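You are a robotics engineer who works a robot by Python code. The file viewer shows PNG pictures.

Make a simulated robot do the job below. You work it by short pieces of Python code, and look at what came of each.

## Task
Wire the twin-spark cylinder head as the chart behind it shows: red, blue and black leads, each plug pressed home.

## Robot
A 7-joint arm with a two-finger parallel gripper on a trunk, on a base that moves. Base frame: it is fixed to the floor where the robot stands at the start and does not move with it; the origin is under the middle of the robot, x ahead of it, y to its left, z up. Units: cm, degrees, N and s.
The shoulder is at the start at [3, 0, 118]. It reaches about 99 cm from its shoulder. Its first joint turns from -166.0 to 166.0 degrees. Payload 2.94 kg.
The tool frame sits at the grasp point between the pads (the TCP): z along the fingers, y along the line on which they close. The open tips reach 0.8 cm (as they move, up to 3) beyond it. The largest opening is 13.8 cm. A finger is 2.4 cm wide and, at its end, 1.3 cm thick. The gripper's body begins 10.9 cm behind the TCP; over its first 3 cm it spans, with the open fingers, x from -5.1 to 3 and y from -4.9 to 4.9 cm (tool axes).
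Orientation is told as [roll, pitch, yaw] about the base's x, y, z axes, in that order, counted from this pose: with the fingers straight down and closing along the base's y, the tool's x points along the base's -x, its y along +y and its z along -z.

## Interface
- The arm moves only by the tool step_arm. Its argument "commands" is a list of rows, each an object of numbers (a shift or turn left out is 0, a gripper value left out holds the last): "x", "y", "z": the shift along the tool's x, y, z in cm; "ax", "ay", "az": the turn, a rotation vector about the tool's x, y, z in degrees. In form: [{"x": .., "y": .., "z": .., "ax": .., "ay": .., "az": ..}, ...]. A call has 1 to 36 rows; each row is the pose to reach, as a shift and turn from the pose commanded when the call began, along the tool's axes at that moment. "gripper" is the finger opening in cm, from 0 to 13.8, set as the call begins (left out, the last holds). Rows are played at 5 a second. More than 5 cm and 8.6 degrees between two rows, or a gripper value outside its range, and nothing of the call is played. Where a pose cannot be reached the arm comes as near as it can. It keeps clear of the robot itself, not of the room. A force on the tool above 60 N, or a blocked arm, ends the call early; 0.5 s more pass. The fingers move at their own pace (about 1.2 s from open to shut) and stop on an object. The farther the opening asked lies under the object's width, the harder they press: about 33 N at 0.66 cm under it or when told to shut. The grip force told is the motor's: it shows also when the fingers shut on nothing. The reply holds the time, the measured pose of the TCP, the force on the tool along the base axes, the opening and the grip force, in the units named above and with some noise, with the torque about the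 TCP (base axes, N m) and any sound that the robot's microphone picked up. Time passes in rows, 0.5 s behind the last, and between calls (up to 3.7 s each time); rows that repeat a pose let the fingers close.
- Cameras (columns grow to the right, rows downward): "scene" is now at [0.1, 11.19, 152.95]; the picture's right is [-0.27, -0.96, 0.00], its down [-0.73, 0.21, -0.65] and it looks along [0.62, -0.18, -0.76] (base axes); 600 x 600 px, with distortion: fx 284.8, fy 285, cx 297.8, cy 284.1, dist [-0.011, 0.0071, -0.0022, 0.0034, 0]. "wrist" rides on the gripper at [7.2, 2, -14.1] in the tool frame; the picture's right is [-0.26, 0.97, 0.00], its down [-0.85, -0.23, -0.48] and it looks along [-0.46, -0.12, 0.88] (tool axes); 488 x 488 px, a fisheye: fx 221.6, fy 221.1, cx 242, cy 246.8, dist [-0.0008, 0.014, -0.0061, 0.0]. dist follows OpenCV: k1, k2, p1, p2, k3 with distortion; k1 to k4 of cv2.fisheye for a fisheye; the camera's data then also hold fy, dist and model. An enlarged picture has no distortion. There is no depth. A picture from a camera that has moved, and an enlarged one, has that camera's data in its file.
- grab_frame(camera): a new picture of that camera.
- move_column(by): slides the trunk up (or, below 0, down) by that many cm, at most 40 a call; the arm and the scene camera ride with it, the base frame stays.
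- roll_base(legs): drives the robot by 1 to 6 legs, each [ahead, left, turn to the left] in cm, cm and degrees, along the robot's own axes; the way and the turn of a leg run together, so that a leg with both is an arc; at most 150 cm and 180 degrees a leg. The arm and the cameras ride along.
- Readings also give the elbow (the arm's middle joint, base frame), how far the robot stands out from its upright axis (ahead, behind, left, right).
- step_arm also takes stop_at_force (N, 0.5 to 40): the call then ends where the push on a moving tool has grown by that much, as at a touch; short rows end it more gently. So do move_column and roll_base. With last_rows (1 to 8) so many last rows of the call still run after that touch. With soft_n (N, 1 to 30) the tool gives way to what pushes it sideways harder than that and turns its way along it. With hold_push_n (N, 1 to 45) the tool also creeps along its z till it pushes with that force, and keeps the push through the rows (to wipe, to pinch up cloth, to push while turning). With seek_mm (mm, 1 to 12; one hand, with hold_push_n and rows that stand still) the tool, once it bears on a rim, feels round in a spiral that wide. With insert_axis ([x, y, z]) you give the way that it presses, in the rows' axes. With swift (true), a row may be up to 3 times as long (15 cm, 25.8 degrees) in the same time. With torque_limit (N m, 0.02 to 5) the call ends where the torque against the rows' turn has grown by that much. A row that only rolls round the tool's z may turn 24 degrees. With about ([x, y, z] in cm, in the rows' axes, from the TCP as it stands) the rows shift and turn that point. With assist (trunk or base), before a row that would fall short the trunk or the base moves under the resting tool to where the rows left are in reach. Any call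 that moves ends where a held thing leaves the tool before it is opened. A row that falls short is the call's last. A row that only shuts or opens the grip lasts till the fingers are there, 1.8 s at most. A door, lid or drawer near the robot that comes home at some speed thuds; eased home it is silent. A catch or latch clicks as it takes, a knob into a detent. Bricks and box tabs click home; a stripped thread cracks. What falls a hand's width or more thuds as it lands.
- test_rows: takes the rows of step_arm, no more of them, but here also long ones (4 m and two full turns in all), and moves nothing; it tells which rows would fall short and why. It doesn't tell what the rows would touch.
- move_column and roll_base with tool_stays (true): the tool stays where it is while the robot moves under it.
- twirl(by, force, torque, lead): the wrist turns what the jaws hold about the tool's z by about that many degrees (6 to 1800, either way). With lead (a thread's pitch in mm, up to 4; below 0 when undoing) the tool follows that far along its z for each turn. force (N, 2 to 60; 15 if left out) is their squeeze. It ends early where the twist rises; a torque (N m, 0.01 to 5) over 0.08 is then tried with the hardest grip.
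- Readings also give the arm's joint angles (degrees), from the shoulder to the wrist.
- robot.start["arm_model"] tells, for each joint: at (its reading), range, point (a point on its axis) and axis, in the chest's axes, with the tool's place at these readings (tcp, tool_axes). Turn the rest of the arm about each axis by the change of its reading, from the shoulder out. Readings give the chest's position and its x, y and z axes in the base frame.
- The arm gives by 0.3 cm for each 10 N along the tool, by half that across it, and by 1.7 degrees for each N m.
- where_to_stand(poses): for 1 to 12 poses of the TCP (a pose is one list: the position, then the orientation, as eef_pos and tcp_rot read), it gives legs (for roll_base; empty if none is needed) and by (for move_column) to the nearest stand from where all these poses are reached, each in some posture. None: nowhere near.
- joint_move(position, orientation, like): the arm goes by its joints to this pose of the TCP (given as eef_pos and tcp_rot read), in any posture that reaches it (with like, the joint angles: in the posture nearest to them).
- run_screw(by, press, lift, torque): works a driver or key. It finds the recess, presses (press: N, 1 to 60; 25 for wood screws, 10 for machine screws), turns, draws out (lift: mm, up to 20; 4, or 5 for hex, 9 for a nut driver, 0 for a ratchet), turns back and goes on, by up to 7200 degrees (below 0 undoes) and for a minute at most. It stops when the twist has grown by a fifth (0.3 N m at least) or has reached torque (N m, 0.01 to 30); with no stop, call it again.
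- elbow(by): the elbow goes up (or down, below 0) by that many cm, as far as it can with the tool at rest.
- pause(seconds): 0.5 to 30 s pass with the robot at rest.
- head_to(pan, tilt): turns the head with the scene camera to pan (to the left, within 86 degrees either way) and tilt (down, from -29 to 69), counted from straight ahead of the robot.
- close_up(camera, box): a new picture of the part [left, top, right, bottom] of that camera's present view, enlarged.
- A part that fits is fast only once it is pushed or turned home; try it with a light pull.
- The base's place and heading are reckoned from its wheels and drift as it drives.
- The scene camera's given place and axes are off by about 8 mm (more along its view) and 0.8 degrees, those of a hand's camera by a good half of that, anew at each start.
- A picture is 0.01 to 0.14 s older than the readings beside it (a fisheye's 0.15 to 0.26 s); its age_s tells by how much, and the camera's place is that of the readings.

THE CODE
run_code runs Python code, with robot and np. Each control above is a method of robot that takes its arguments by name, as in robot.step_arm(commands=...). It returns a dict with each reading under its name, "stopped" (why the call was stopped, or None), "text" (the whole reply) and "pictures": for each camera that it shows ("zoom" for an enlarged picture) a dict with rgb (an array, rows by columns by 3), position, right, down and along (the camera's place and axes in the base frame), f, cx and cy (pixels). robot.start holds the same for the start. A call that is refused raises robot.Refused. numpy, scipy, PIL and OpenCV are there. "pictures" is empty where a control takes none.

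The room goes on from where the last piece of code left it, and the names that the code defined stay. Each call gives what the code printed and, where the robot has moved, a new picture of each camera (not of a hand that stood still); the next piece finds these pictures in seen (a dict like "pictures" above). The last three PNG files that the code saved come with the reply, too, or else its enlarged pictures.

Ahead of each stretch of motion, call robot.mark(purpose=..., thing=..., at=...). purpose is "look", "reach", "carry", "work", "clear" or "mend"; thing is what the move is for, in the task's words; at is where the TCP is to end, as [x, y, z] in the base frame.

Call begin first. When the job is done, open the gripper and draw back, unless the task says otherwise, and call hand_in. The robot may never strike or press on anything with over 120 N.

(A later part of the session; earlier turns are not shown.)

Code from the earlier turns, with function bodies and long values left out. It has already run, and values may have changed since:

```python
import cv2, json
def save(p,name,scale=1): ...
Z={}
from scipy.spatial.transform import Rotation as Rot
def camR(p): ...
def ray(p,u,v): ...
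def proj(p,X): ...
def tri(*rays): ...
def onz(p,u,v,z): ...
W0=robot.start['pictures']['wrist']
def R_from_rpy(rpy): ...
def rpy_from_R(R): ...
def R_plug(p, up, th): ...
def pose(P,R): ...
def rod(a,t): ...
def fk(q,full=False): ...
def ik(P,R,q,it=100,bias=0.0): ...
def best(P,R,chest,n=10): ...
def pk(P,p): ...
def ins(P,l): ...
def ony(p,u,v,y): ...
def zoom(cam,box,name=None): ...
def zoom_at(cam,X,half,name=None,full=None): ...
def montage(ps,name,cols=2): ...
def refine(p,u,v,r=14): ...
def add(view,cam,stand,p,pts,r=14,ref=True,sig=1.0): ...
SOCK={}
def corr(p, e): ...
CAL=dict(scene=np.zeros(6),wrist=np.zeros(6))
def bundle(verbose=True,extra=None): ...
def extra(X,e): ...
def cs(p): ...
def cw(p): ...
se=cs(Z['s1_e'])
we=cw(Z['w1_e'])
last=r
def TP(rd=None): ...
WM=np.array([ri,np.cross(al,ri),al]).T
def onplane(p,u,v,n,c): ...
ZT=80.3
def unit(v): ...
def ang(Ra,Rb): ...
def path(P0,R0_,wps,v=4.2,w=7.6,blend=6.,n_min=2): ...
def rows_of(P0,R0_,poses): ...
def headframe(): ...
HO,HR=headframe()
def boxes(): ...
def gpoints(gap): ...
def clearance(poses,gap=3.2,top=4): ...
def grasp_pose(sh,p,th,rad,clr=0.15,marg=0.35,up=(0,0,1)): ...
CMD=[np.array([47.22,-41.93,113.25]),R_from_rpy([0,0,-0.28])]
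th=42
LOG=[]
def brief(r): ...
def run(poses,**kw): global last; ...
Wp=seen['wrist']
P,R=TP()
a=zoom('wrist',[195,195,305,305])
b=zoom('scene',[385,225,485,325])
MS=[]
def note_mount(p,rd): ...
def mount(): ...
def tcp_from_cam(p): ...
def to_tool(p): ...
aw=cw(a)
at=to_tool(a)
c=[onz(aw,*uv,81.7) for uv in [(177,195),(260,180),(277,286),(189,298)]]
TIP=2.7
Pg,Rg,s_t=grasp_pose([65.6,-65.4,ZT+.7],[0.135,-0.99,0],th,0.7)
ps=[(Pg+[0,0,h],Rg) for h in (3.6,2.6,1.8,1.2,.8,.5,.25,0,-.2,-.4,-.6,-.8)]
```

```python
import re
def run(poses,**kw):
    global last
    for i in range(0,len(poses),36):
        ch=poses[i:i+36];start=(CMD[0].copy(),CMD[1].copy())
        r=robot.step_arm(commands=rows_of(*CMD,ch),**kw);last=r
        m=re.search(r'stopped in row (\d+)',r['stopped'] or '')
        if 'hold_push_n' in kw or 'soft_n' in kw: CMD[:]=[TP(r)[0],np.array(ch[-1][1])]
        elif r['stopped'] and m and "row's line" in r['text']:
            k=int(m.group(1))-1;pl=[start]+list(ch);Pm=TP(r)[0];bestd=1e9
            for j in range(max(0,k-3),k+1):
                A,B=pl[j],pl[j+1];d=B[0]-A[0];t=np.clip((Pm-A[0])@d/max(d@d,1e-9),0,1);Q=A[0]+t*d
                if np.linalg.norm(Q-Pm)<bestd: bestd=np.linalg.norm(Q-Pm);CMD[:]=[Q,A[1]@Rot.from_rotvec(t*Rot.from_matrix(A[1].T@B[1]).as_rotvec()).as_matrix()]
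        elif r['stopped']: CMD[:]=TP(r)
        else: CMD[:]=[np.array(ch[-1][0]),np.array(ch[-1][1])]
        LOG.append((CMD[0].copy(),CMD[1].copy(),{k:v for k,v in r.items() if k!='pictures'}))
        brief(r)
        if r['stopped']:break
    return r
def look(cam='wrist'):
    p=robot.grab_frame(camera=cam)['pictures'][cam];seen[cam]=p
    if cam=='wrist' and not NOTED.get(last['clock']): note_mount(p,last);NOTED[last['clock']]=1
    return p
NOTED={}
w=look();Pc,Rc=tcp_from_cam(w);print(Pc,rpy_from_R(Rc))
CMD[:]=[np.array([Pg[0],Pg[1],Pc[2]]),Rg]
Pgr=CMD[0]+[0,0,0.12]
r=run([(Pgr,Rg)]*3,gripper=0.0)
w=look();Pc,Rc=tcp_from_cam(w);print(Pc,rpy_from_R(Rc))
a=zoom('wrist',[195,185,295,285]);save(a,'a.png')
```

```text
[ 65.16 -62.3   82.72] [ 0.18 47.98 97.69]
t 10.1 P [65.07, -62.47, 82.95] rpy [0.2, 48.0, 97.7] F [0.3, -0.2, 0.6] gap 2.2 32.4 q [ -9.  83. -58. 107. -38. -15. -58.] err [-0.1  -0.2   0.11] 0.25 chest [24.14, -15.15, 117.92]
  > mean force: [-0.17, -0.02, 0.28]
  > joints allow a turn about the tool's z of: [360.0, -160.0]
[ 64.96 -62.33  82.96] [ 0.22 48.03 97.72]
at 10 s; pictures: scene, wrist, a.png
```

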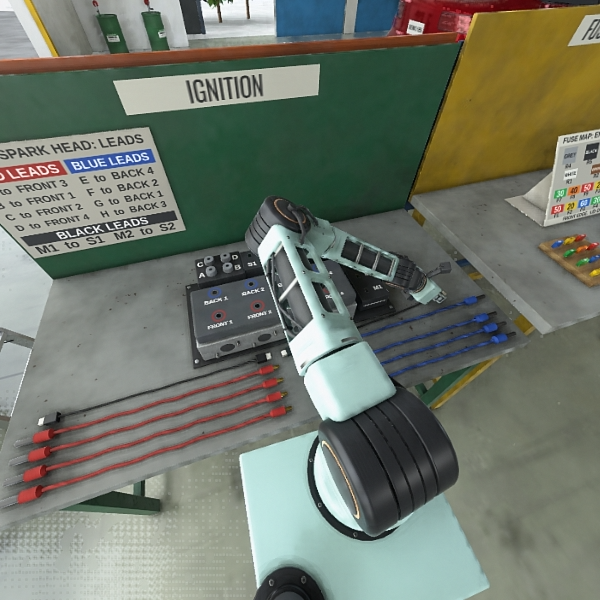

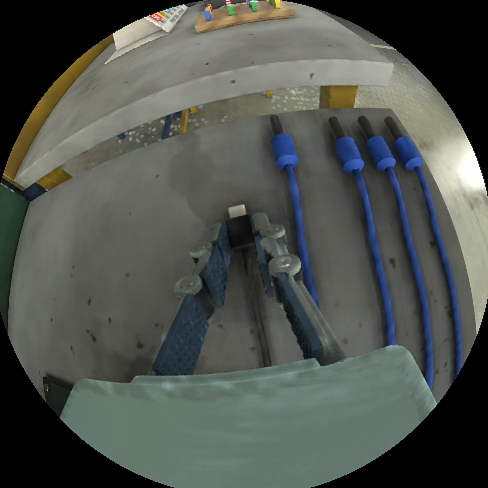

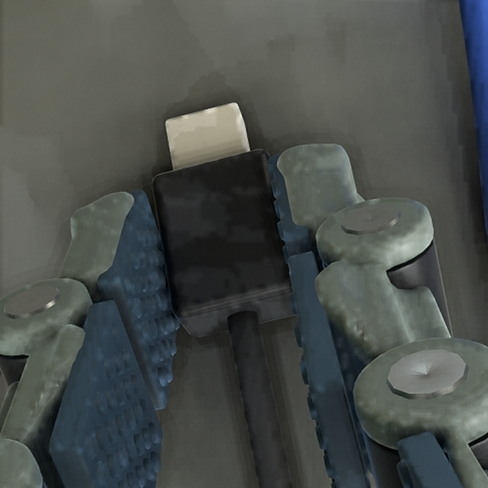

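```python
aw=cw(a)
c=np.array([onz(aw,*uv,81.65) for uv in [(153,176),(266,149),(292,288),(178,316)]]);print(c,np.linalg.norm(c[0]-c[1]),np.linalg.norm(c[1]-c[2]))
bl=np.array([onz(aw,*uv,81.3) for uv in [(165,120),(238,103)]]);print(bl,np.linalg.norm(bl[0]-bl[1]))
sh=(c[0]+c[1])/2;sh[2]=ZT+.68;tip=bl.mean(0);tip[2]=ZT+.68
s_t=Rc.T@(sh-Pc);tip_t=Rc.T@(tip-Pc);print(s_t,tip_t,Rc.T@unit((c[0]+c[1]-c[2]-c[3])))
tip_t[1]=0;s_t[1]=0
Ri=R_plug([0,0,-1],-HR[:,1],th);Ph=SOCK['M2']+[0,0,2.0]-Ri@tip_t
Rm=Rot.from_rotvec(0.75*Rot.from_matrix(Ri@Rg.T).as_rotvec()).as_matrix()@Rg
ps=path(*CMD,[(CMD[0]+[0,0,8],Rg),(np.array([72,-52,98.]),Rm),(Ph+[0,0,3],Ri),(Ph,Ri)])
print(len(ps),clearance(ps[3:],2.2));print(robot.test_rows(commands=rows_of(*CMD,ps))['text'])
robot.mark(purpose='carry',thing='black lead plug to M2',at=[float(x) for x in SOCK['M2']-Ri@s_t])
r=run(ps)
w=look();Pc,Rc=tcp_from_cam(w);print(Pc-CMD[0],ang(Rc,CMD[1]))
a=zoom('wrist',[180,150,300,270]);b=zoom('scene',[340,215,480,355]);montage([a,b],'m1')
```

```text
[[ 66.21 -65.18  81.65]
 [ 64.15 -65.42  81.65]
 [ 63.86 -62.77  81.65]
 [ 65.83 -62.49  81.65]] 2.077374677164232 2.663283745139878
[[ 66.05 -66.48  81.3 ]
 [ 64.66 -66.62  81.3 ]] 1.3967961674637726
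[0.52 0.16 3.54] [1.36 0.16 4.47] [0.67 0.01 0.74]
17 [((3.4, 13), ('finger', 'module')), ((5.9, 13), ('finger', 'block')), ((6.0, 13), ('finger', 'head')), ((8.6, 0), ('finger', 'table'))]
every row is in reach
t 14.1 P [76.0, -41.91, 92.63] rpy [-0.1, -42.1, 91.5] F [-0.5, -0.6, -0.6] gap 2.2 32.7 q [  56.   73.   35.   51.   -1.   88. -127.] err [0.01 0.23 0.07] 0.29 chest [24.14, -15.15, 117.92]
  > joints allow a turn about the tool's z of: [320.0, -50.0]
[0.12 0.28 0.29] 0.2540997601134887
at 14 s; pictures: scene, wrist, m1.png
```

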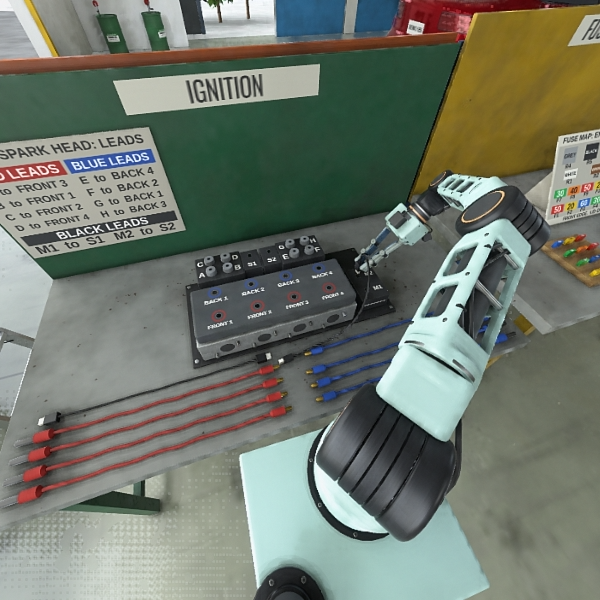

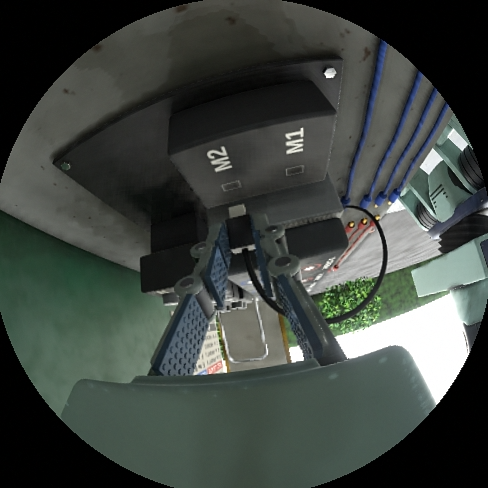

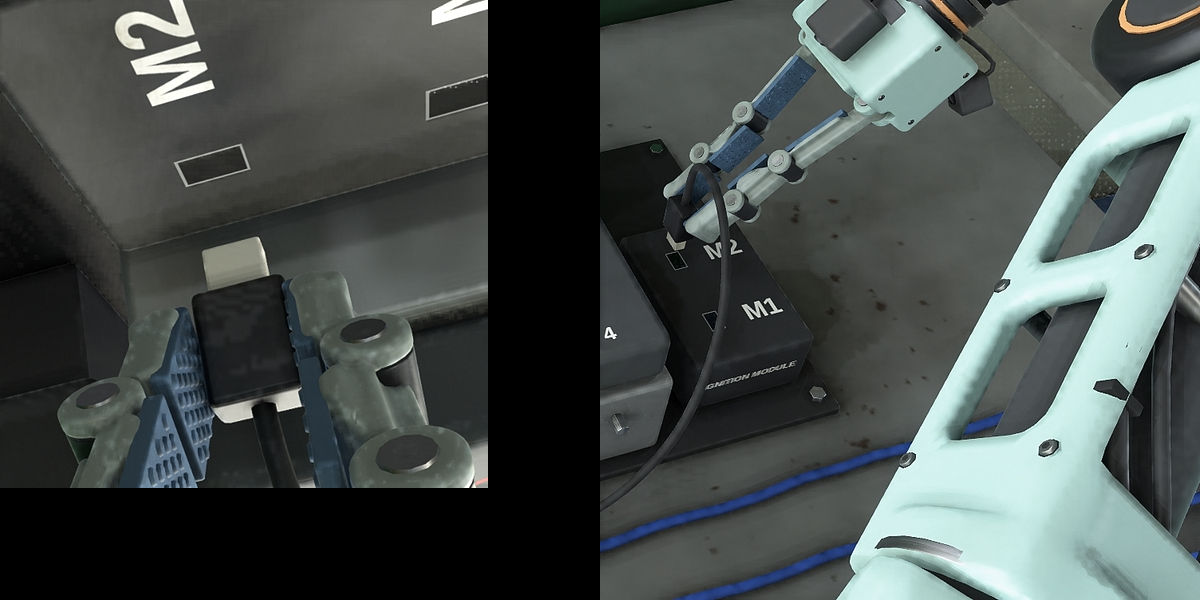

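```python
b=zoom_at('scene',SOCK['M2']+[0,0,1.5],14)
wfull=zoom('wrist',[40,40,360,360])
montage([b,wfull],'m1')
print(proj(cs(b),SOCK['M2']),proj(cw(a),SOCK['M2']),proj(cw(a),SOCK['M1']),proj(cs(b),Pc+Rc@tip_t))
```

```text
[215.81 335.07] [215.17 162.59] [461.4   94.09] [218.9  259.19]
at 15 s; pictures: m1.png
```

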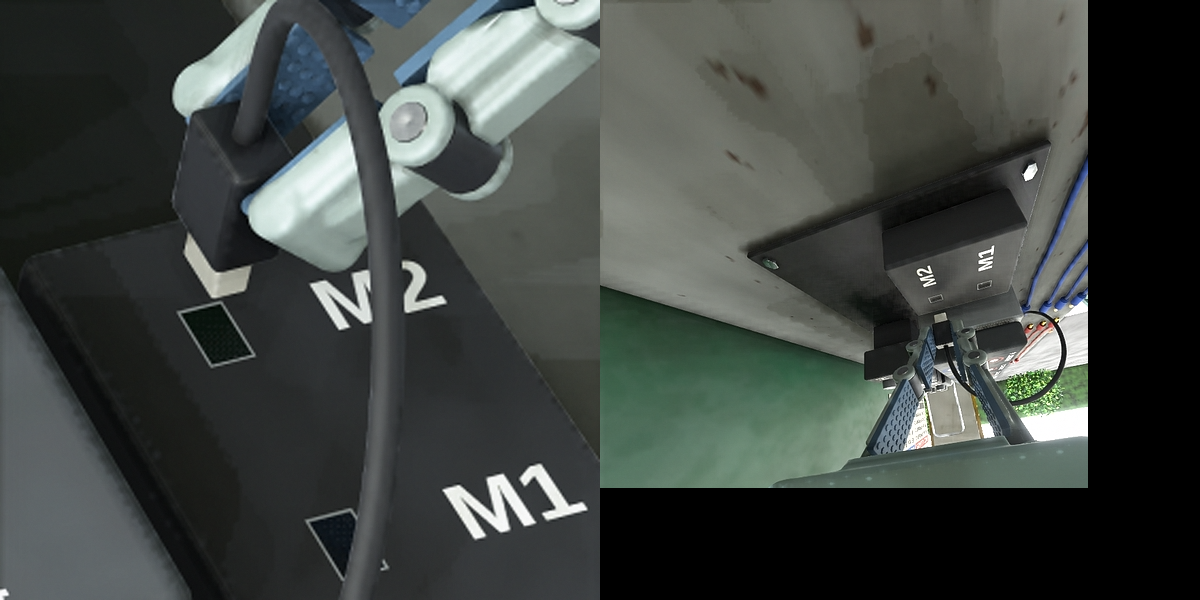

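```python
aw=cw(a);bs=cs(b)
k1=tri(ray(bs,246,291),ray(aw,260,237));print('blade corner -x-y',k1)
sc=[tri(ray(bs,*u),ray(aw,*v)) for u,v in [((256,357),(243,143)),((213,367),(250,167)),((177,312),(183,187)),((219,302),(175,163))]];print(sc)
scm=np.mean([x[0] for x in sc],0);print('socket',scm,SOCK['M2'])
z=k1[0][2]
q=[onz(bs,246,291,z),onz(bs,215,298,z),onz(bs,184,250,z),onz(aw,260,237,z),onz(aw,202,251,z)];print(q)
print('model tip',Pc+Rc@tip_t, TP()[0]+TP()[1]@tip_t)
```

```text
blade corner -x-y (array([ 75.2 , -40.07,  88.56]), [0.05, 0.05])
[(array([ 75.13, -40.69,  86.36]), [0.02, 0.02]), (array([ 75.13, -39.71,  86.36]), [0.02, 0.02]), (array([ 76.84, -39.63,  86.34]), [0.07, 0.07]), (array([ 76.81, -40.6 ,  86.35]), [0.03, 0.03])]
socket [ 75.98 -40.16  86.35] [ 75.93 -40.16  86.32]
[array([ 75.14, -40.07,  88.56]), array([ 75.14, -39.37,  88.56]), array([ 76.56, -39.31,  88.56]), array([ 75.24, -40.02,  88.56]), array([ 76.65, -40.04,  88.56])]
model tip [ 76.06 -39.87  88.62] [ 75.96 -39.92  88.4 ]
at 15 s; pictures: none, as the robot has not moved
```

```python
DOWN=np.array([0,0,-1.])
def press(F=22,seek=4,n=4):
    ax=CMD[1].T@DOWN
    return run([(CMD[0].copy(),CMD[1].copy())]*n,hold_push_n=F,seek_mm=seek,insert_axis=[float(x) for x in ax])
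P1=CMD[0]+[0.08,-0.45,-1.9]
robot.mark(purpose='work',thing='black lead plug into M2',at=[float(x) for x in P1+[0,0,-1.5]])
r=run([(CMD[0]+[0.05,-0.3,-0.7],Ri),(P1+[0,0,.4],Ri),(P1,Ri)])
r=press(22,3)
w=look();Pc,Rc=tcp_from_cam(w);print(Pc,rpy_from_R(Rc))
a=zoom('wrist',[190,170,290,270]);look('scene');b=zoom_at('scene',SOCK['M2']+[0,0,1.5],14);montage([a,b],'m1')
```

```text
t 15.5 P [75.83, -42.64, 90.84] rpy [-0.2, -42.0, 91.6] F [0.6, 0.5, -0.1] gap 2.2 32.9 q [  56.   76.   34.   49.   -2.   88. -128.] err [-0.24 -0.05  0.18] 0.27 chest [24.14, -15.14, 117.92]
  > joints allow a turn about the tool's z of: [320.0, -50.0]
t 21.6 P [76.07, -42.9, 89.5] rpy [-0.1, -45.6, 92.6] F [-2.8, -0.2, 2.1] gap 2.2 32.8 q [  54.   82.   35.   39.   -1.   94. -130.] err [0. 0. 0.] 3.7 chest [24.09, -15.12, 117.89]
  > mean force: [-0.1, -1.0, 8.03]
  > joints allow a turn about the tool's z of: [320.0, -50.0]
  > the tool went since the first touch: [0.28, -0.17, -1.28]
  > heard: snap
  > stopped in row 4: it sank and bears again, or is held from two sides; the commanded pose is now the measured one
  STOPPED stopped in row 4: it sank and bears again, or is held from two sides; the commanded pose is now the measured one
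[ 76.22 -42.72  89.34] [  0.08 -45.63  92.42]
at 22 s; pictures: scene, wrist, m1.png
```

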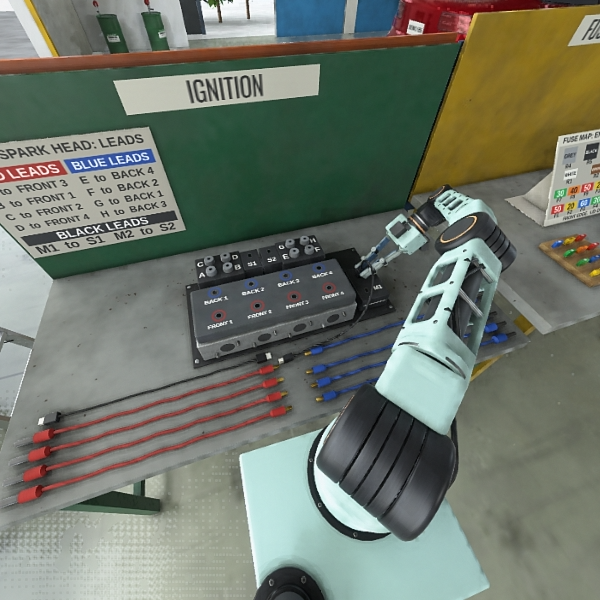

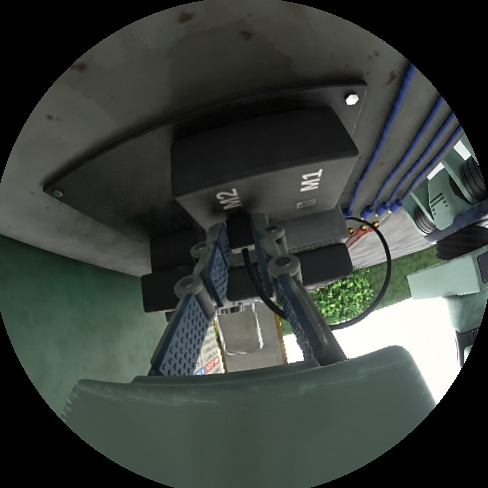

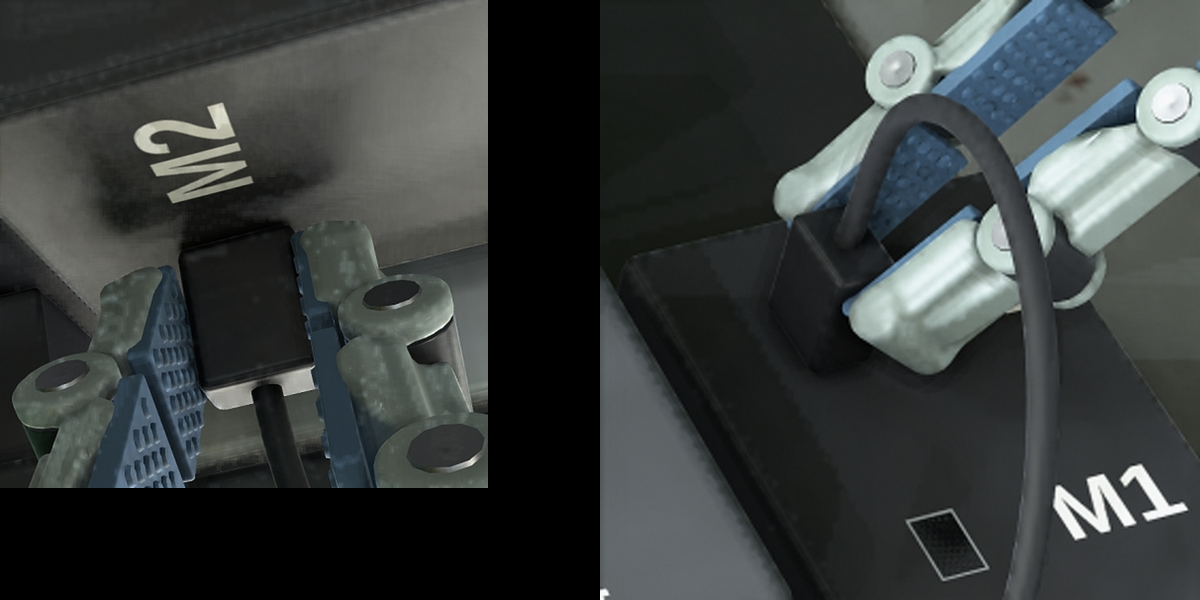

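```python
def sync():
    w=look();Pc,Rc=tcp_from_cam(w);P,R=TP()
    CMD[:]=[(P+Pc)/2,Rot.from_matrix(np.array([R,Rc])).mean().as_matrix()]
CMD[:]=[(TP()[0]+Pc)/2,Rot.from_matrix(np.array([TP()[1],Rc])).mean().as_matrix()]
def tug(d=0.17):
    return run([(CMD[0]+[0,0,d],CMD[1])]*3)
r=tug()
```

```text
t 22.2 P [76.08, -42.89, 89.5] rpy [0.0, -45.5, 92.5] F [-1.9, 0.2, -2.2] gap 2.2 32.6 q [  54.   82.   35.   39.   -2.   94. -130.] err [-0.07 -0.08 -0.09] 0.11 chest [24.13, -15.14, 117.91]
  > mean force: [-2.37, 1.24, -1.42]
  > joints allow a turn about the tool's z of: [320.0, -50.0]
at 22 s; pictures: scene, wrist
```

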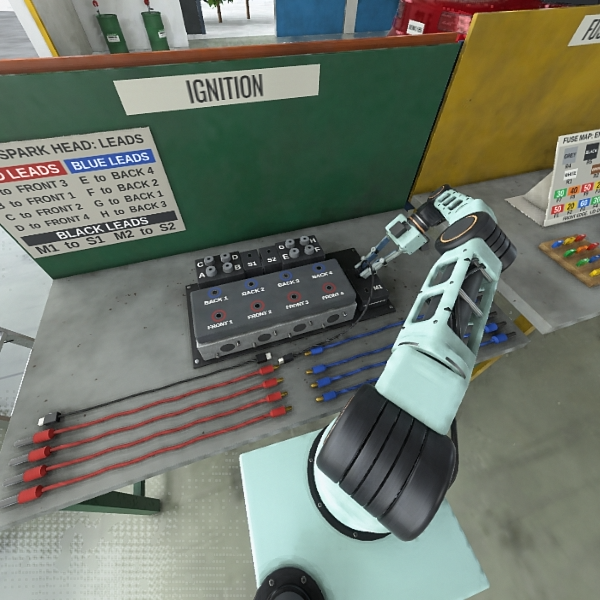

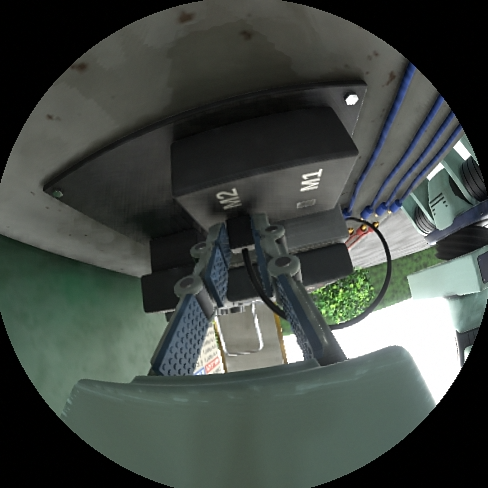

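```python
b=zoom('scene',[240,320,320,400]);c=zoom('scene',[270,240,410,380]);montage([b,c],'m1')
```

```text
at 22 s; pictures: m1.png
```

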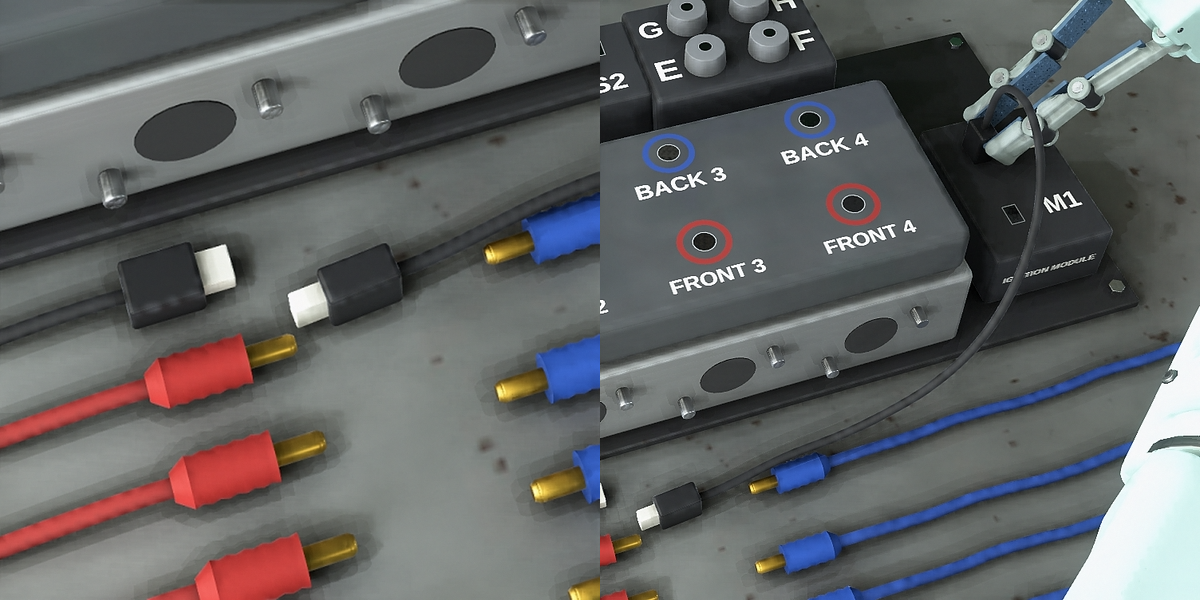

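```python
bs=cs(b);e0=cs(Z['ends'])
for u,v in [((200,150),(268,107)),((255,172),(377,122)),((113,203),(114,198))]:
    X=tri(ray(e0,*u),ray(bs,*v));print('stud',X,HR.T@(X[0]-HO))
X=tri(ray(e0,152,169),ray(bs,185,130));print('port',X,HR.T@(X[0]-HO))
c=np.array([onz(bs,*uv,81.6) for uv in [(317,268),(333,319),(402,295),(386,243)]]);print(c)
sh=(c[0]+c[1])/2;p=unit((c[0]+c[1]-c[2]-c[3]));print(sh,p)
print(onz(bs,296,346,81.3),onz(bs,488,256,81.3),onz(bs,530,243,81.3))
_b=boxes
def boxes():
    d=_b();d['block']=([-4.6,-21.8,0],[10.5,21.8,SOCK['F1'][2]-3.5]);d['studs']=([-6.0,-19,0],[0,19,88.2]);return d
for t in (35,42):
  for px in (p[0],0,0.06):
    Pg,Rg,s=grasp_pose([sh[0],sh[1],ZT+.7],[px,1,0],t,0.7);print(t,px,clearance([(Pg,Rg)],3.4))
```

```text
stud (array([ 61.99, -10.39,  87.66]), [0.02, 0.02]) [-6.57  2.16 87.66]
stud (array([ 62.21, -14.39,  84.31]), [0.04, 0.04]) [-6.47 -1.85 84.31]
stud (array([61.77, -4.51, 84.55]), [0.03, 0.03]) [-6.61  8.04 84.55]
port (array([63.1 , -7.49, 85.61]), [0.01, 0.01]) [-5.37  5.02 85.61]
[[ 58.56 -11.05  81.6 ]
 [ 56.5  -11.11  81.6 ]
 [ 56.69 -13.72  81.6 ]
 [ 58.82 -13.72  81.6 ]]
[ 57.53 -11.08  81.6 ] [-0.08  1.    0.  ]
[56.02 -9.62 81.3 ] [ 57.42 -17.2   81.3 ] [ 57.49 -18.84  81.3 ]
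35 -0.08408420633505452 [((-0.8, 0), ('body', 'studs')), ((0.2, 0), ('finger', 'table')), ((0.4, 0), ('finger', 'studs')), ((0.5, 0), ('body', 'block'))]
35 0 [((0.2, 0), ('finger', 'table')), ((0.6, 0), ('body', 'studs')), ((1.2, 0), ('finger', 'studs')), ((1.7, 0), ('finger', 'plate'))]
35 0.06 [((0.2, 0), ('finger', 'table')), ((1.3, 0), ('body', 'studs')), ((1.5, 0), ('finger', 'studs')), ((1.9, 0), ('finger', 'plate'))]
42 -0.08408420633505452 [((-0.6, 0), ('body', 'studs')), ((0.2, 0), ('finger', 'table')), ((0.6, 0), ('body', 'block')), ((0.6, 0), ('finger', 'studs'))]
42 0 [((0.2, 0), ('finger', 'table')), ((0.6, 0), ('body', 'studs')), ((1.2, 0), ('finger', 'studs')), ((1.8, 0), ('finger', 'plate'))]
42 0.06 [((0.2, 0), ('finger', 'table')), ((1.5, 0), ('body', 'studs')), ((1.5, 0), ('finger', 'studs')), ((1.9, 0), ('finger', 'plate'))]
at 22 s; pictures: none, as the robot has not moved
```

```python
def boxes():
    d=_b();d['block']=([-5.4,-21.8,0],[10.5,21.8,SOCK['F1'][2]-3.5]);d['studs']=([-6.7,-19,0],[0,19,88.2]);return d
def gpoints(gap):
    pts={};h=gap/2
    pts['finger']=[(x,s*y,z) for x in(-1.2,1.2) for s in(-1,1) for y,z in((h,TIP),(h+1.3,TIP),(h+2.1,-1.2),(h+2.3,-5),(4.0,-10))]
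    pts['body']=[(x,y,z) for x in(-3,0,3) for y in(-4.9,0,4.9) for z in(-10.9,-14,-17)]+[(-5.1,y,z) for y in(-3,3) for z in(-10.9,-14,-17)]
    pts['wrist']=[(5.8*np.cos(t),5.8*np.sin(t),z) for t in np.arange(0,6.28,.785) for z in(-20,-25,-29,-32)]
    c=np.array([7.35,2,-14.1])-1.3*WM[:,2];pts['cam']=[tuple(c+2.0*np.array(d)) for d in np.r_[np.eye(3),-np.eye(3),[[.7,0,.7],[.7,0,-.7]]]]
    return {k:np.array(v,float) for k,v in pts.items()}
def Rz_(d): return Rot.from_rotvec([0,0,np.radians(d)]).as_matrix()
def mixR(A,B,t): return A@Rot.from_rotvec(t*Rot.from_matrix(A.T@B).as_rotvec()).as_matrix()
TIP=2.6;ZT=80.25;th=40
ctr=c.mean(0);pg=unit([0.07,1,0]);shg=ctr+pg*1.35;shg[2]=ZT+.7
Pg,Rg,s_t=grasp_pose(shg,pg,th,0.7);print(Pg,clearance([(Pg,Rg)],3.4))
P0,Rnow=CMD
Rmid=mixR(Rnow@Rz_(90),Rg@Rz_(-90),0.5)
wps=[(P0-7*Rnow[:,2]+[0,0,1],Rnow),(np.array([68,-42,110.]),Rmid),(Pg+[-1,-3,14],Rg),(Pg+[0,0,4],Rg)]
ps=path(*CMD,wps);print(len(ps),clearance(ps[2:],3.4))
Ri=R_plug([0,0,-1],HR[:,1],th);Pi=SOCK['S2']-Ri@s_t;print(clearance([(Pi,Ri)],2.2))
print(robot.test_rows(commands=rows_of(*CMD,ps[1::2]+[(Pg,Rg),(Pg+[-2,0,20],Rg),(Pi+[0,0,8],Ri),(Pi,Ri)]))['text'])
```

```text
[ 57.52 -14.16  82.99] [((0.2, 0), ('finger', 'table')), ((0.6, 0), ('body', 'studs')), ((0.7, 0), ('finger', 'studs')), ((1.7, 0), ('finger', 'plate'))]
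31 [((0.8, 28), ('finger', 'studs')), ((2.0, 28), ('finger', 'block')), ((3.0, 28), ('body', 'block')), ((3.2, 28), ('body', 'studs'))]
[((-1.2, 0), ('finger', 'coils')), ((6.2, 0), ('cam', 'coils')), ((6.7, 0), ('finger', 'head')), ((7.4, 0), ('finger', 'block'))]
would fall short: row 14, 15, 16, 17, 18, 19 (row 14: joint 2, 7 at its end (1 is at the shoulder); short by 1.1 cm and 62.0 degrees; another posture of the arm reaches the last pose; with assist the robot looks for a place from which the rows are in reach)
at 22 s; pictures: scene, wrist
```

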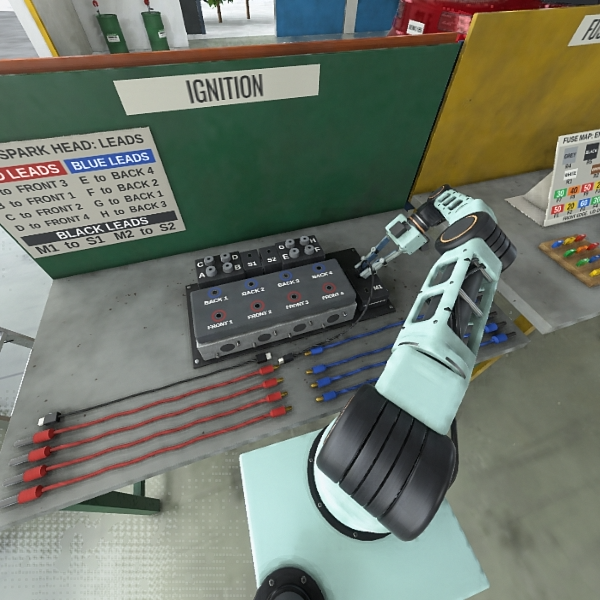

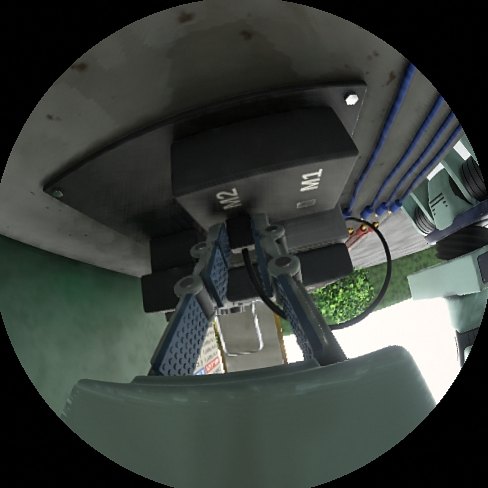

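```python
def chest():
    return np.array(last['chest position']),np.array(last['chest axes']).T
def simq(poses,q=None,bias=0.0,show=1):
    q=np.array(last['joint angles'] if q is None else q,float);c,A=chest();out=[]
    for i,(P,R) in enumerate(poses):
        q,e=ik(A.T@(P-c),A.T@R,q,14 if bias else 40,bias);out.append(q)
        if show and(i%show==0 or i==len(poses)-1):print(i,np.round(P),np.round(q),round(e,1),'elbow',np.round(A@fk(q,True)[2][3]+c))
    return out
print(last['chest axes'],fk(last['joint angles'])[0]+chest()[0],last['eef_pos'])
qs=simq(ps,show=2)
for l in LOG: print(l[2]['joint angles'],l[2]['elbow'])
```

```text
[[1.0, -0.0052, 0.0001], [0.0052, 1.0, 0.0], [-0.0001, 0.0, 1.0]] [ 76.38 -42.35  89.29] [76.08, -42.89, 89.5]
0 [ 76. -44.  91.] [  53.   83.   35.   35.   -1.   98. -130.] 0.0 elbow [ 50. -43. 120.]
2 [ 76. -47.  96.] [  51.   85.   34.   19.   -1.  110. -127.] 0.4 elbow [ 51. -42. 118.]
4 [ 75. -47.  98.] [  54.   79.   34.   29.    1.  108. -112.] 0.0 elbow [ 50. -43. 122.]
6 [ 73. -46. 101.] [ 57.  72.  32.  41.   4. 104. -97.] 0.0 elbow [ 47. -44. 127.]
8 [ 72. -45. 103.] [ 59.  66.  30.  49.   7. 101. -83.] 0.0 elbow [ 46. -44. 130.]
10 [ 71. -44. 105.] [ 61.  60.  28.  56.  11. 100. -69.] 0.0 elbow [ 44. -43. 133.]
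12 [ 69. -43. 108.] [ 61.  54.  26.  62.  14.  99. -56.] 0.0 elbow [ 43. -42. 136.]
14 [ 68. -41. 109.] [ 61.  49.  23.  69.  18.  97. -43.] 0.0 elbow [ 42. -40. 139.]
16 [ 66. -38. 108.] [ 61.  44.  20.  81.  21.  91. -32.] 0.0 elbow [ 41. -38. 142.]
18 [ 64. -34. 106.] [ 59.  39.  17.  93.  24.  85. -21.] 0.0 elbow [ 41. -36. 144.]
20 [ 62. -30. 104.] [ 57.  36.  15. 103.  27.  78. -10.] 0.0 elbow [ 41. -35. 145.]
22 [ 60. -26. 101.] [ 54.  34.  13. 113.  31.  72.   0.] 0.0 elbow [ 41. -33. 146.]
24 [ 59. -22.  99.] [ 51.  33.  11. 121.  35.  66.  11.] 0.0 elbow [ 41. -32. 146.]
26 [ 57. -18.  97.] [ 48.  34.  11. 128.  40.  58.  18.] 0.0 elbow [ 43. -32. 146.]
28 [ 57. -15.  90.] [ 47.  44.  12. 129.  45.  49.  15.] 0.0 elbow [ 46. -35. 142.]
30 [ 58. -14.  87.] [ 46.  50.  13. 127.  47.  45.  12.] 0.0 elbow [ 48. -36. 139.]
[-10.0, 77.6, -61.3, 112.5, -41.5, -19.2, -61.9] [62.64, -12.15, 123.96]
[-8.5, 83.4, -57.5, 106.9, -38.0, -15.0, -58.4] [62.82, -13.08, 120.51]
[-8.7, 83.4, -57.7, 107.4, -37.9, -15.4, -58.4] [63.21, -12.76, 120.17]
[56.2, 73.3, 35.1, 51.2, -1.4, 88.0, -127.4] [48.29, -43.54, 125.73]
[55.8, 75.8, 34.5, 48.8, -1.9, 88.1, -128.5] [48.42, -43.94, 124.11]
[53.8, 82.2, 34.7, 38.9, -1.4, 94.5, -130.2] [49.68, -43.32, 119.85]
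[53.8, 82.0, 34.7, 39.2, -1.5, 94.3, -130.2] [49.95, -43.22, 120.33]
at 22 s; pictures: none, as the robot has not moved
```

```python
def boxes():
    d=_b();zh=SOCK['F1'][2];d['block']=([-5.4,-21.8,0],[10.5,21.8,zh-3.5]);d['studs']=([-6.7,-19,0],[0,19,88.2])
    del d['coils'];d['coilL']=([13,6,0],[23,18.5,zh-.5]);d['coilR']=([13,-18.5,0],[23,-6,zh-.5]);d['sens']=([14,-6,0],[22,6,zh-.5])
    d['towL']=([14.4,8.2,0],[21.6,15.8,zh+1]);d['towR']=([14.4,-15.8,0],[21.6,-8.2,zh+1]);return d
def test(poses):
    t=robot.test_rows(commands=rows_of(*CMD,poses))['text'];print('TEST:',t);return t.startswith('every')
def Rw(axis,deg): return Rot.from_rotvec(unit(axis)*np.radians(deg)).as_matrix()
Ra=Rw([1,0,0],-8)@Rnow
Rmid=Rw([1,0,0],-12)@mixR(Rnow@Rz_(90),Rg@Rz_(-90),0.5)
wps=[(P0+[0,-4.5,6],Ra),(np.array([68,-42,107.]),Rmid),(Pg+[-1,-3,14],Rg),(Pg+[0,0,4],Rg)]
ps=path(*CMD,wps);print(len(ps),clearance(ps[2:],3.4));qs=simq(ps,show=4)
test(ps+[(Pg,Rg),(Pg+[-2,0,20],Rg),(Pi+[0,0,8],Ri),(Pi,Ri)])
```

```text
31 [((0.8, 28), ('finger', 'studs')), ((2.0, 28), ('finger', 'block')), ((3.0, 28), ('body', 'block')), ((3.2, 28), ('body', 'studs'))]
0 [ 76. -44.  91.] [  54.   80.   34.   39.   -2.   95. -130.] 0.0 elbow [ 50. -43. 121.]
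4 [ 75. -46.  98.] [  56.   68.   31.   48.   -0.   93. -111.] 0.0 elbow [ 48. -43. 129.]
8 [ 72. -45. 102.] [ 58.  57.  26.  62.   6.  88. -84.] 0.0 elbow [ 45. -42. 135.]
12 [ 69. -43. 105.] [ 58.  47.  20.  73.  12.  87. -57.] 0.0 elbow [ 43. -39. 140.]
16 [ 66. -38. 105.] [ 55.  39.  15.  87.  18.  82. -32.] 0.0 elbow [ 42. -35. 144.]
20 [ 62. -30. 102.] [ 51.  35.  11. 105.  25.  75.  -9.] 0.0 elbow [ 42. -33. 146.]
24 [ 59. -22.  99.] [ 47.  32.   8. 121.  35.  65.  11.] 0.0 elbow [ 42. -31. 147.]
28 [ 57. -15.  90.] [ 44.  43.   9. 129.  47.  50.  13.] 0.0 elbow [ 47. -34. 142.]
30 [ 58. -14.  87.] [ 44.  49.  10. 127.  49.  46.  10.] 0.0 elbow [ 49. -35. 139.]
TEST: would fall short: row 27, 28, 29, 30, 31, 32, 33, 34, 35 (row 27: joint 2, 7 at its end (1 is at the shoulder); short by 0.4 cm and 64.0 degrees; another posture of the arm reaches the last pose; with assist the robot looks for a place from which the rows are in reach)
at 22 s; pictures: scene, wrist
```

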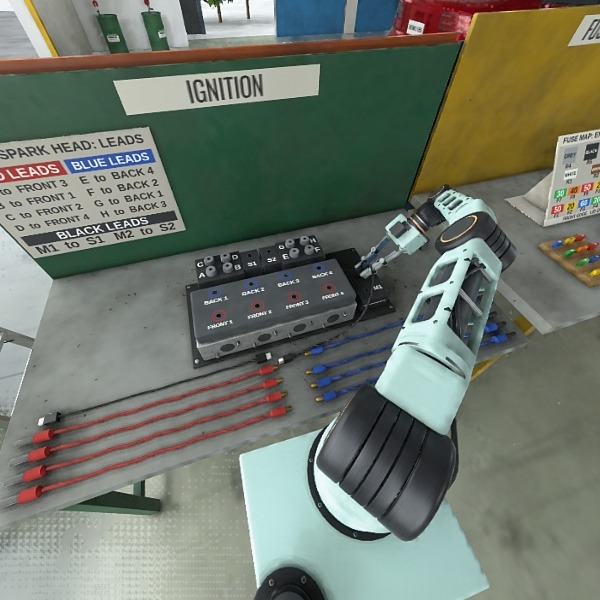

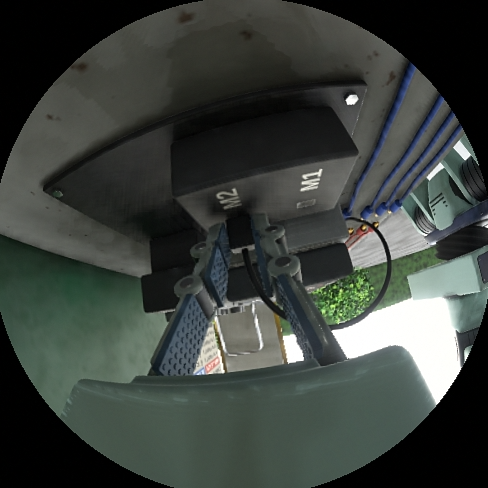

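```python
def rows_of(P0,R0_,poses):
    out=[];prev=np.zeros(3)
    for P,R in poses:
        d=R0_.T@(P-P0);a=np.degrees(Rot.from_matrix(R0_.T@R).as_rotvec());n=np.linalg.norm(a)
        if n>90:
            alt=a*(n-360)/n
            if np.linalg.norm(alt-prev)<np.linalg.norm(a-prev):a=alt
        prev=a
        out.append(dict(x=float(d[0]),y=float(d[1]),z=float(d[2]),ax=float(a[0]),ay=float(a[1]),az=float(a[2])))
    return out
ok=test(ps+[(Pg,Rg)])
def release(gap=3.4,n=2):
    return run([(CMD[0].copy(),CMD[1].copy())]*n,gripper=gap)
if ok:
    robot.mark(purpose='clear',thing='black lead plug in M2',at=[float(x) for x in wps[0][0]])
    release(3.4,1)
    robot.mark(purpose='reach',thing='black lead, other plug',at=[float(x) for x in Pg])
    r=run(ps)
    w=look();Pc,Rc=tcp_from_cam(w);print(Pc-CMD[0],ang(Rc,CMD[1]))
    a=zoom('wrist',[190,185,300,295]);save(a,'a.png')
```

```text
TEST: every row is in reach
t 22.8 P [76.27, -42.69, 89.46] rpy [0.0, -45.5, 92.6] F [-0.5, -0.6, 0.5] gap 3.39 0.1 q [  54.   82.   35.   39.   -1.   95. -130.] err [ 0.12  0.12 -0.13] 0.15 chest [24.14, -15.15, 117.92]
  > mean force: [-1.04, 0.43, -0.63]
  > joints allow a turn about the tool's z of: [320.0, -50.0]
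t 29.4 P [57.72, -14.11, 86.87] rpy [0.4, 50.0, -93.6] F [0.5, -0.1, 0.6] gap 3.39 0.1 q [ 43.  50.  10. 127.  50.  46.  10.] err [ 0.2   0.05 -0.12] 0.28 chest [24.15, -15.15, 117.95]
  > joints allow a turn about the tool's z of: [180.0, -280.0]
[ 0.1   0.24 -0.27] 0.20617509192743608
at 29 s; pictures: scene, wrist, a.png
```

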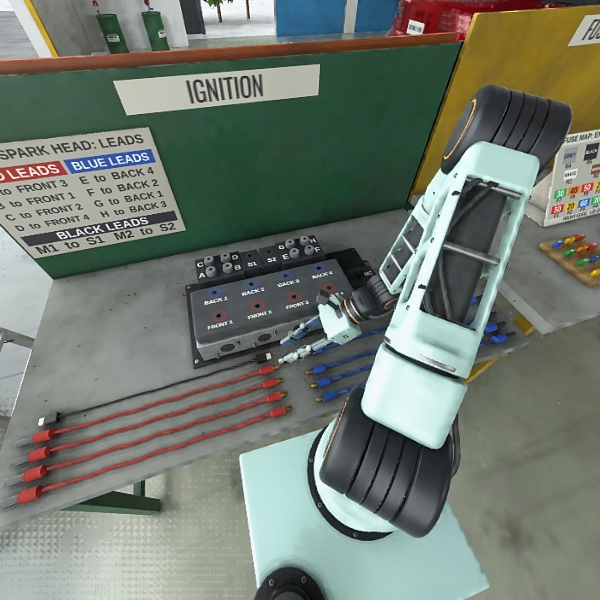

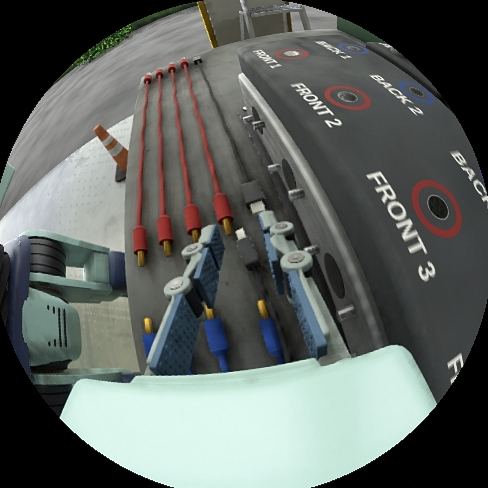

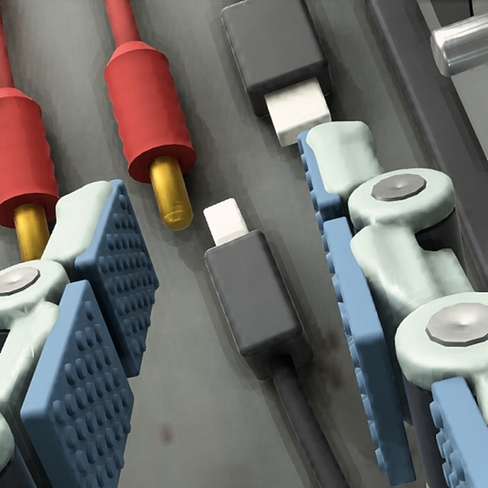

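```python
aw=cw(a)
c=np.array([onz(aw,*uv,82.45) for uv in [(204,252),(263,230),(304,333),(245,353)]]);print(c,np.linalg.norm(c[0]-c[1]),np.linalg.norm(c[1]-c[2]))
print('blade',[onz(aw,*uv,82.05) for uv in [(203,209),(234,197)]])
sh=(c[0]+c[1])/2;p=unit((c[0]+c[1]-c[2]-c[3]));print(sh,p)
VN=[0]
def auto_obs(names,cam='wrist',half=None,show=True,tol=0.6,tag=None):
    """enlarge around each socket, find its dark hole near the predicted place and note it"""
    full=seen[cam];vid=tag or '%s%.1f'%(cam,last['clock']);out={};ims=[]
    for n in names:
        pc=corr(full,CAL[cam]);dist=np.linalg.norm(SOCK[n]-pc['position'])
        h=half or max(22,min(60,full['f']*3.0/dist))
        u,v=proj(pc,SOCK[n])
        if np.hypot(u-full['cx'],v-full['cy'])>225 and cam=='wrist':print(n,'out');continue
        z=zoom(cam,[u-h,v-h,u+h,v+h]);zc=corr(z,CAL[cam]);u,v=proj(zc,SOCK[n])
        rad={'F':.72,'B':.72,'S':.8,'M':.8}[n[0]] if len(n)>1 else .4
        pp=np.array([proj(zc,SOCK[n]+rad*np.array([np.cos(t),np.sin(t),0])) for t in np.arange(0,6.28,.5)]);rp=np.linalg.norm(pp-[u,v],axis=1).max()
        u2,v2,ok=refine(z,u,v,max(rp,5))
        d=onz(zc,u2,v2,SOCK[n][2])-SOCK[n];ok=ok and np.linalg.norm(d)<tol
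        im=np.asarray(z['rgb']).astype(np.uint8).copy();cv2.drawMarker(im,(int(u),int(v)),(255,0,0),0,14,1)
        if ok:
            cv2.drawMarker(im,(int(round(u2)),int(round(v2))),(0,255,0),1,14,1);out[n]=(vid,cam,1,{k:x for k,x in z.items() if k!='rgb'},n,u2,v2,max(0.6,rp/20))
        cv2.putText(im,n,(5,30),0,1,(255,255,0),2);ims.append(cv2.resize(im,(300,300),interpolation=cv2.INTER_AREA));print(n,ok,d[:2],end='; ')
    print()
    if show and ims:montage(ims,'obs',min(4,len(ims)))
    return out
o=auto_obs(['F1','F2','F3','B1','B2'])
b=zoom('scene',[255,320,335,400]);save(b,'b.png')
```

```text
[[ 56.9  -11.59  82.45]
 [ 58.3  -11.51  82.45]
 [ 58.53 -14.09  82.45]
 [ 57.21 -14.14  82.45]] 1.4054566540528985 2.5903968729196687
blade [array([ 57.07, -10.35,  82.05]), array([ 57.84, -10.29,  82.05])]
[ 57.6  -11.55  82.45] [-0.11  0.99  0.  ]
F1 False [ 0. -0.]; F2 False [0. 0.]; Traceback (most recent call last):
  File "code33", line 27, in <module>
    o=auto_obs(['F1','F2','F3','B1','B2'])
  File "code33", line 15, in auto_obs
    z=zoom(cam,[u-h,v-h,u+h,v+h]);zc=corr(z,CAL[cam]);u,v=proj(zc,SOCK[n])
  File "code9", line 3, in zoom
    p=robot.close_up(camera=cam,box=[float(b) for b in box])['pictures']['zoom']
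      ~~~~~~~~~~~~~~^^^^^^^^^^^^^^^^^^^^^^^^^^^^^^^^^^^^^^^^
Refused: 488.83188811271043 is not a number from 0 to 488
at 29 s; pictures: 081_zoom.png, 082_zoom.png
```

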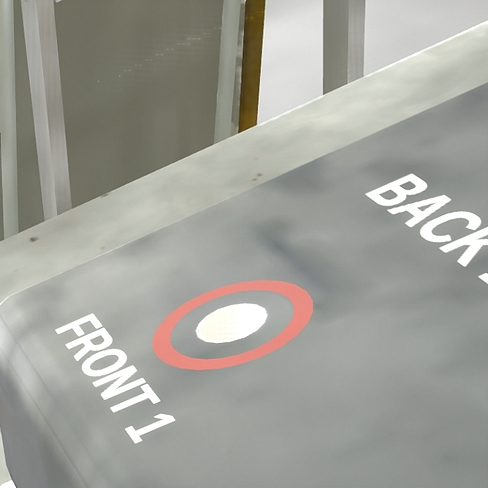

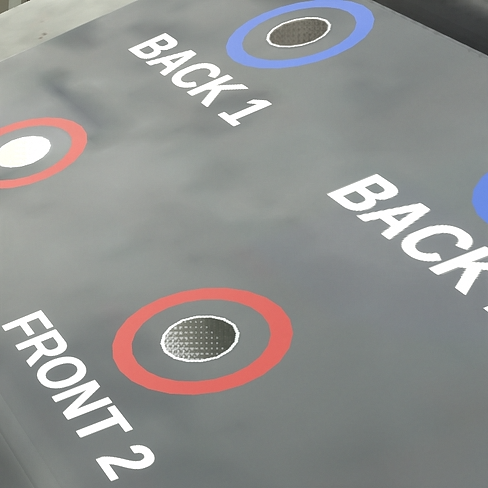

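```python
def rectify(pc,C,half=2.5,res=0.02,A=None):
    n=int(2*half/res)+1;g=(np.arange(n)-(n-1)/2)*res
    A=np.array([[0,-1,0],[-1,0,0.]]) if A is None else np.array(A)  # picture right = -y, down = -x
    uu,vv=np.meshgrid(g,g);X=np.array(C)+uu.reshape(-1,1)*A[0]+vv.reshape(-1,1)*A[1]
    px=proj(pc,X).reshape(n,n,2).astype(np.float32)
    im=cv2.remap(np.asarray(pc['rgb']).astype(np.uint8),px[...,0],px[...,1],cv2.INTER_LINEAR)
    return im,(lambda u,v:np.array(C)+(u-(n-1)/2)*res*A[0]+(v-(n-1)/2)*res*A[1])
def zoom_on(cam,X,rad=3.0,hmin=14):
    full=seen[cam];pc=corr(full,CAL[cam]);n=full['rgb'].shape[0]
    pts=proj(pc,np.array(X)+rad*np.r_[np.eye(3),-np.eye(3)]);u,v=proj(pc,X);h=max(hmin,np.abs(pts-[u,v]).max())
    if not(0<u<n and 0<v<n):return None
    return zoom(cam,[max(u-h,0),max(v-h,0),min(u+h,n),min(v+h,n)])
def find_socket(zc,n,sr=0.7):
    res=0.02;im,back=rectify(zc,SOCK[n],2.5,res);f=im.astype(np.float32);N=im.shape[0];c=(N-1)//2
    k=85;yy,xx=np.mgrid[-k:k+1,-k:k+1]*res;r=np.hypot(xx,yy)
    if len(n)==1: sig=-f.mean(2);pos=r<0.36;neg=(r>0.48)&(r<0.8)
    elif n[0] in 'FB':
        sig=f[...,0]-f[...,1] if n[0]=='F' else f[...,2]-f[...,0];pos=(r>1.22)&(r<1.5);neg=((r>0.85)&(r<1.15))|((r>1.56)&(r<1.7))
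    else:
        a=np.arctan2(HR[1,0],HR[0,0]);X=-yy;Y=-xx;lx=np.abs(X*np.cos(a)+Y*np.sin(a))-0.83;ly=np.abs(-X*np.sin(a)+Y*np.cos(a))-0.48;d=np.maximum(lx,ly)
        sig=f.mean(2);pos=np.abs(d)<0.04;neg=(np.abs(d)>0.08)&(np.abs(d)<0.2)
    t=(pos/pos.sum()-neg/neg.sum()).astype(np.float32);s=cv2.GaussianBlur(cv2.filter2D(sig,-1,t),(0,0),1.5)
    m=int(sr/res);w=s[c-m:c+m+1,c-m:c+m+1];j,i=np.unravel_index(w.argmax(),w.shape)
    top=w>w.max()*0.97;jj,ii=np.nonzero(top);u,v=ii.mean()+c-m,jj.mean()+c-m
    im=im.copy();cv2.drawMarker(im,(c,c),(255,0,0),0,10,1);cv2.drawMarker(im,(int(round(u)),int(round(v))),(0,255,0),1,14,1);cv2.putText(im,n,(5,22),0,.7,(255,255,0),2)
    return back(u,v),float(w.max()),im
def auto_obs(names,cam='wrist',show=True):
    vid='%s%.1f'%(cam,last['clock']);out={};ims=[]
    for n in names:
        z=zoom_on(cam,SOCK[n],2.6)
        if z is None: print(n,'out',end='; ');continue
        zc=corr(z,CAL[cam]);X,sc,im=find_socket(zc,n);u,v=proj(zc,X);ims.append(im)
        out[n]=(vid,cam,1,{k:x for k,x in z.items() if k!='rgb'},n,u,v,max(0.5,0.03*z['f']/np.linalg.norm(X-zc['position'])));print(n,round(sc),(X-SOCK[n])[:2],end='; ')
    print()
    if show and ims:montage(ims,'obs',min(5,len(ims)))
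    return out
o=auto_obs(['F1','F2','F3','B1','B2'])
b=zoom('scene',[255,320,335,400]);save(b,'b.png')
```

```text
code34:25: RuntimeWarning: Mean of empty slice.
  top=w>w.max()*0.97;jj,ii=np.nonzero(top);u,v=ii.mean()+c-m,jj.mean()+c-m
numpy/_core/_methods.py:144: RuntimeWarning: invalid value encountered in scalar divide
  ret = ret.dtype.type(ret / rcount)
Traceback (most recent call last):
  File "code34", line 38, in <module>
    o=auto_obs(['F1','F2','F3','B1','B2'])
  File "code34", line 33, in auto_obs
    zc=corr(z,CAL[cam]);X,sc,im=find_socket(zc,n);u,v=proj(zc,X);ims.append(im)
                                ~~~~~~~~~~~^^^^^^
  File "code34", line 26, in find_socket
    im=im.copy();cv2.drawMarker(im,(c,c),(255,0,0),0,10,1);cv2.drawMarker(im,(int(round(u)),int(round(v))),(0,255,0),1,14,1);cv2.putText(im,n,(5,22),0,.7,(255,255,0),2)
                                                                                  ~~~~~^^^
ValueError: cannot convert float NaN to integer
at 29 s; pictures: 083_zoom.png
```

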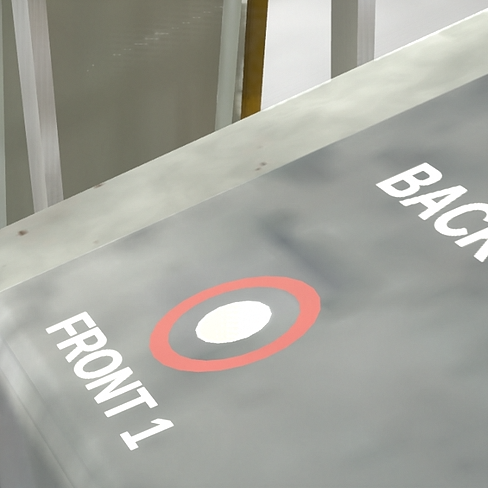

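```python
ims=[rectify(cs(Z['s1_a']),SOCK[n])[0] for n in('F1','B2','A','S1')];montage(ims,'obs',4)
im=ims[0].astype(float);yy,xx=np.mgrid[-125:126,-125:126]*0.02;r_=np.hypot(xx,yy)
for x in np.arange(0.5,2.3,0.1):print(round(x,1),im[(r_>x-.05)&(r_<x+.05)].mean(0).round(),end='; ')
```

```text
0.5 [25. 26. 26.]; 0.6 [22. 24. 24.]; 0.7 [135. 140. 143.]; 0.8 [113. 120. 125.]; 0.9 [ 97. 104. 110.]; 1.0 [ 97. 105. 110.]; 1.1 [ 98. 105. 110.]; 1.2 [ 99. 105. 110.]; 1.3 [123.  97. 100.]; 1.4 [180.  84.  82.]; 1.5 [193.  78.  75.]; 1.6 [192.  78.  75.]; 1.7 [171.  87.  86.]; 1.8 [113. 100. 103.]; 1.9 [ 99. 106. 110.]; 2.0 [ 99. 106. 111.]; 2.1 [ 99. 106. 111.]; 2.2 [ 99. 107. 111.];
at 29 s; pictures: obs.png
```

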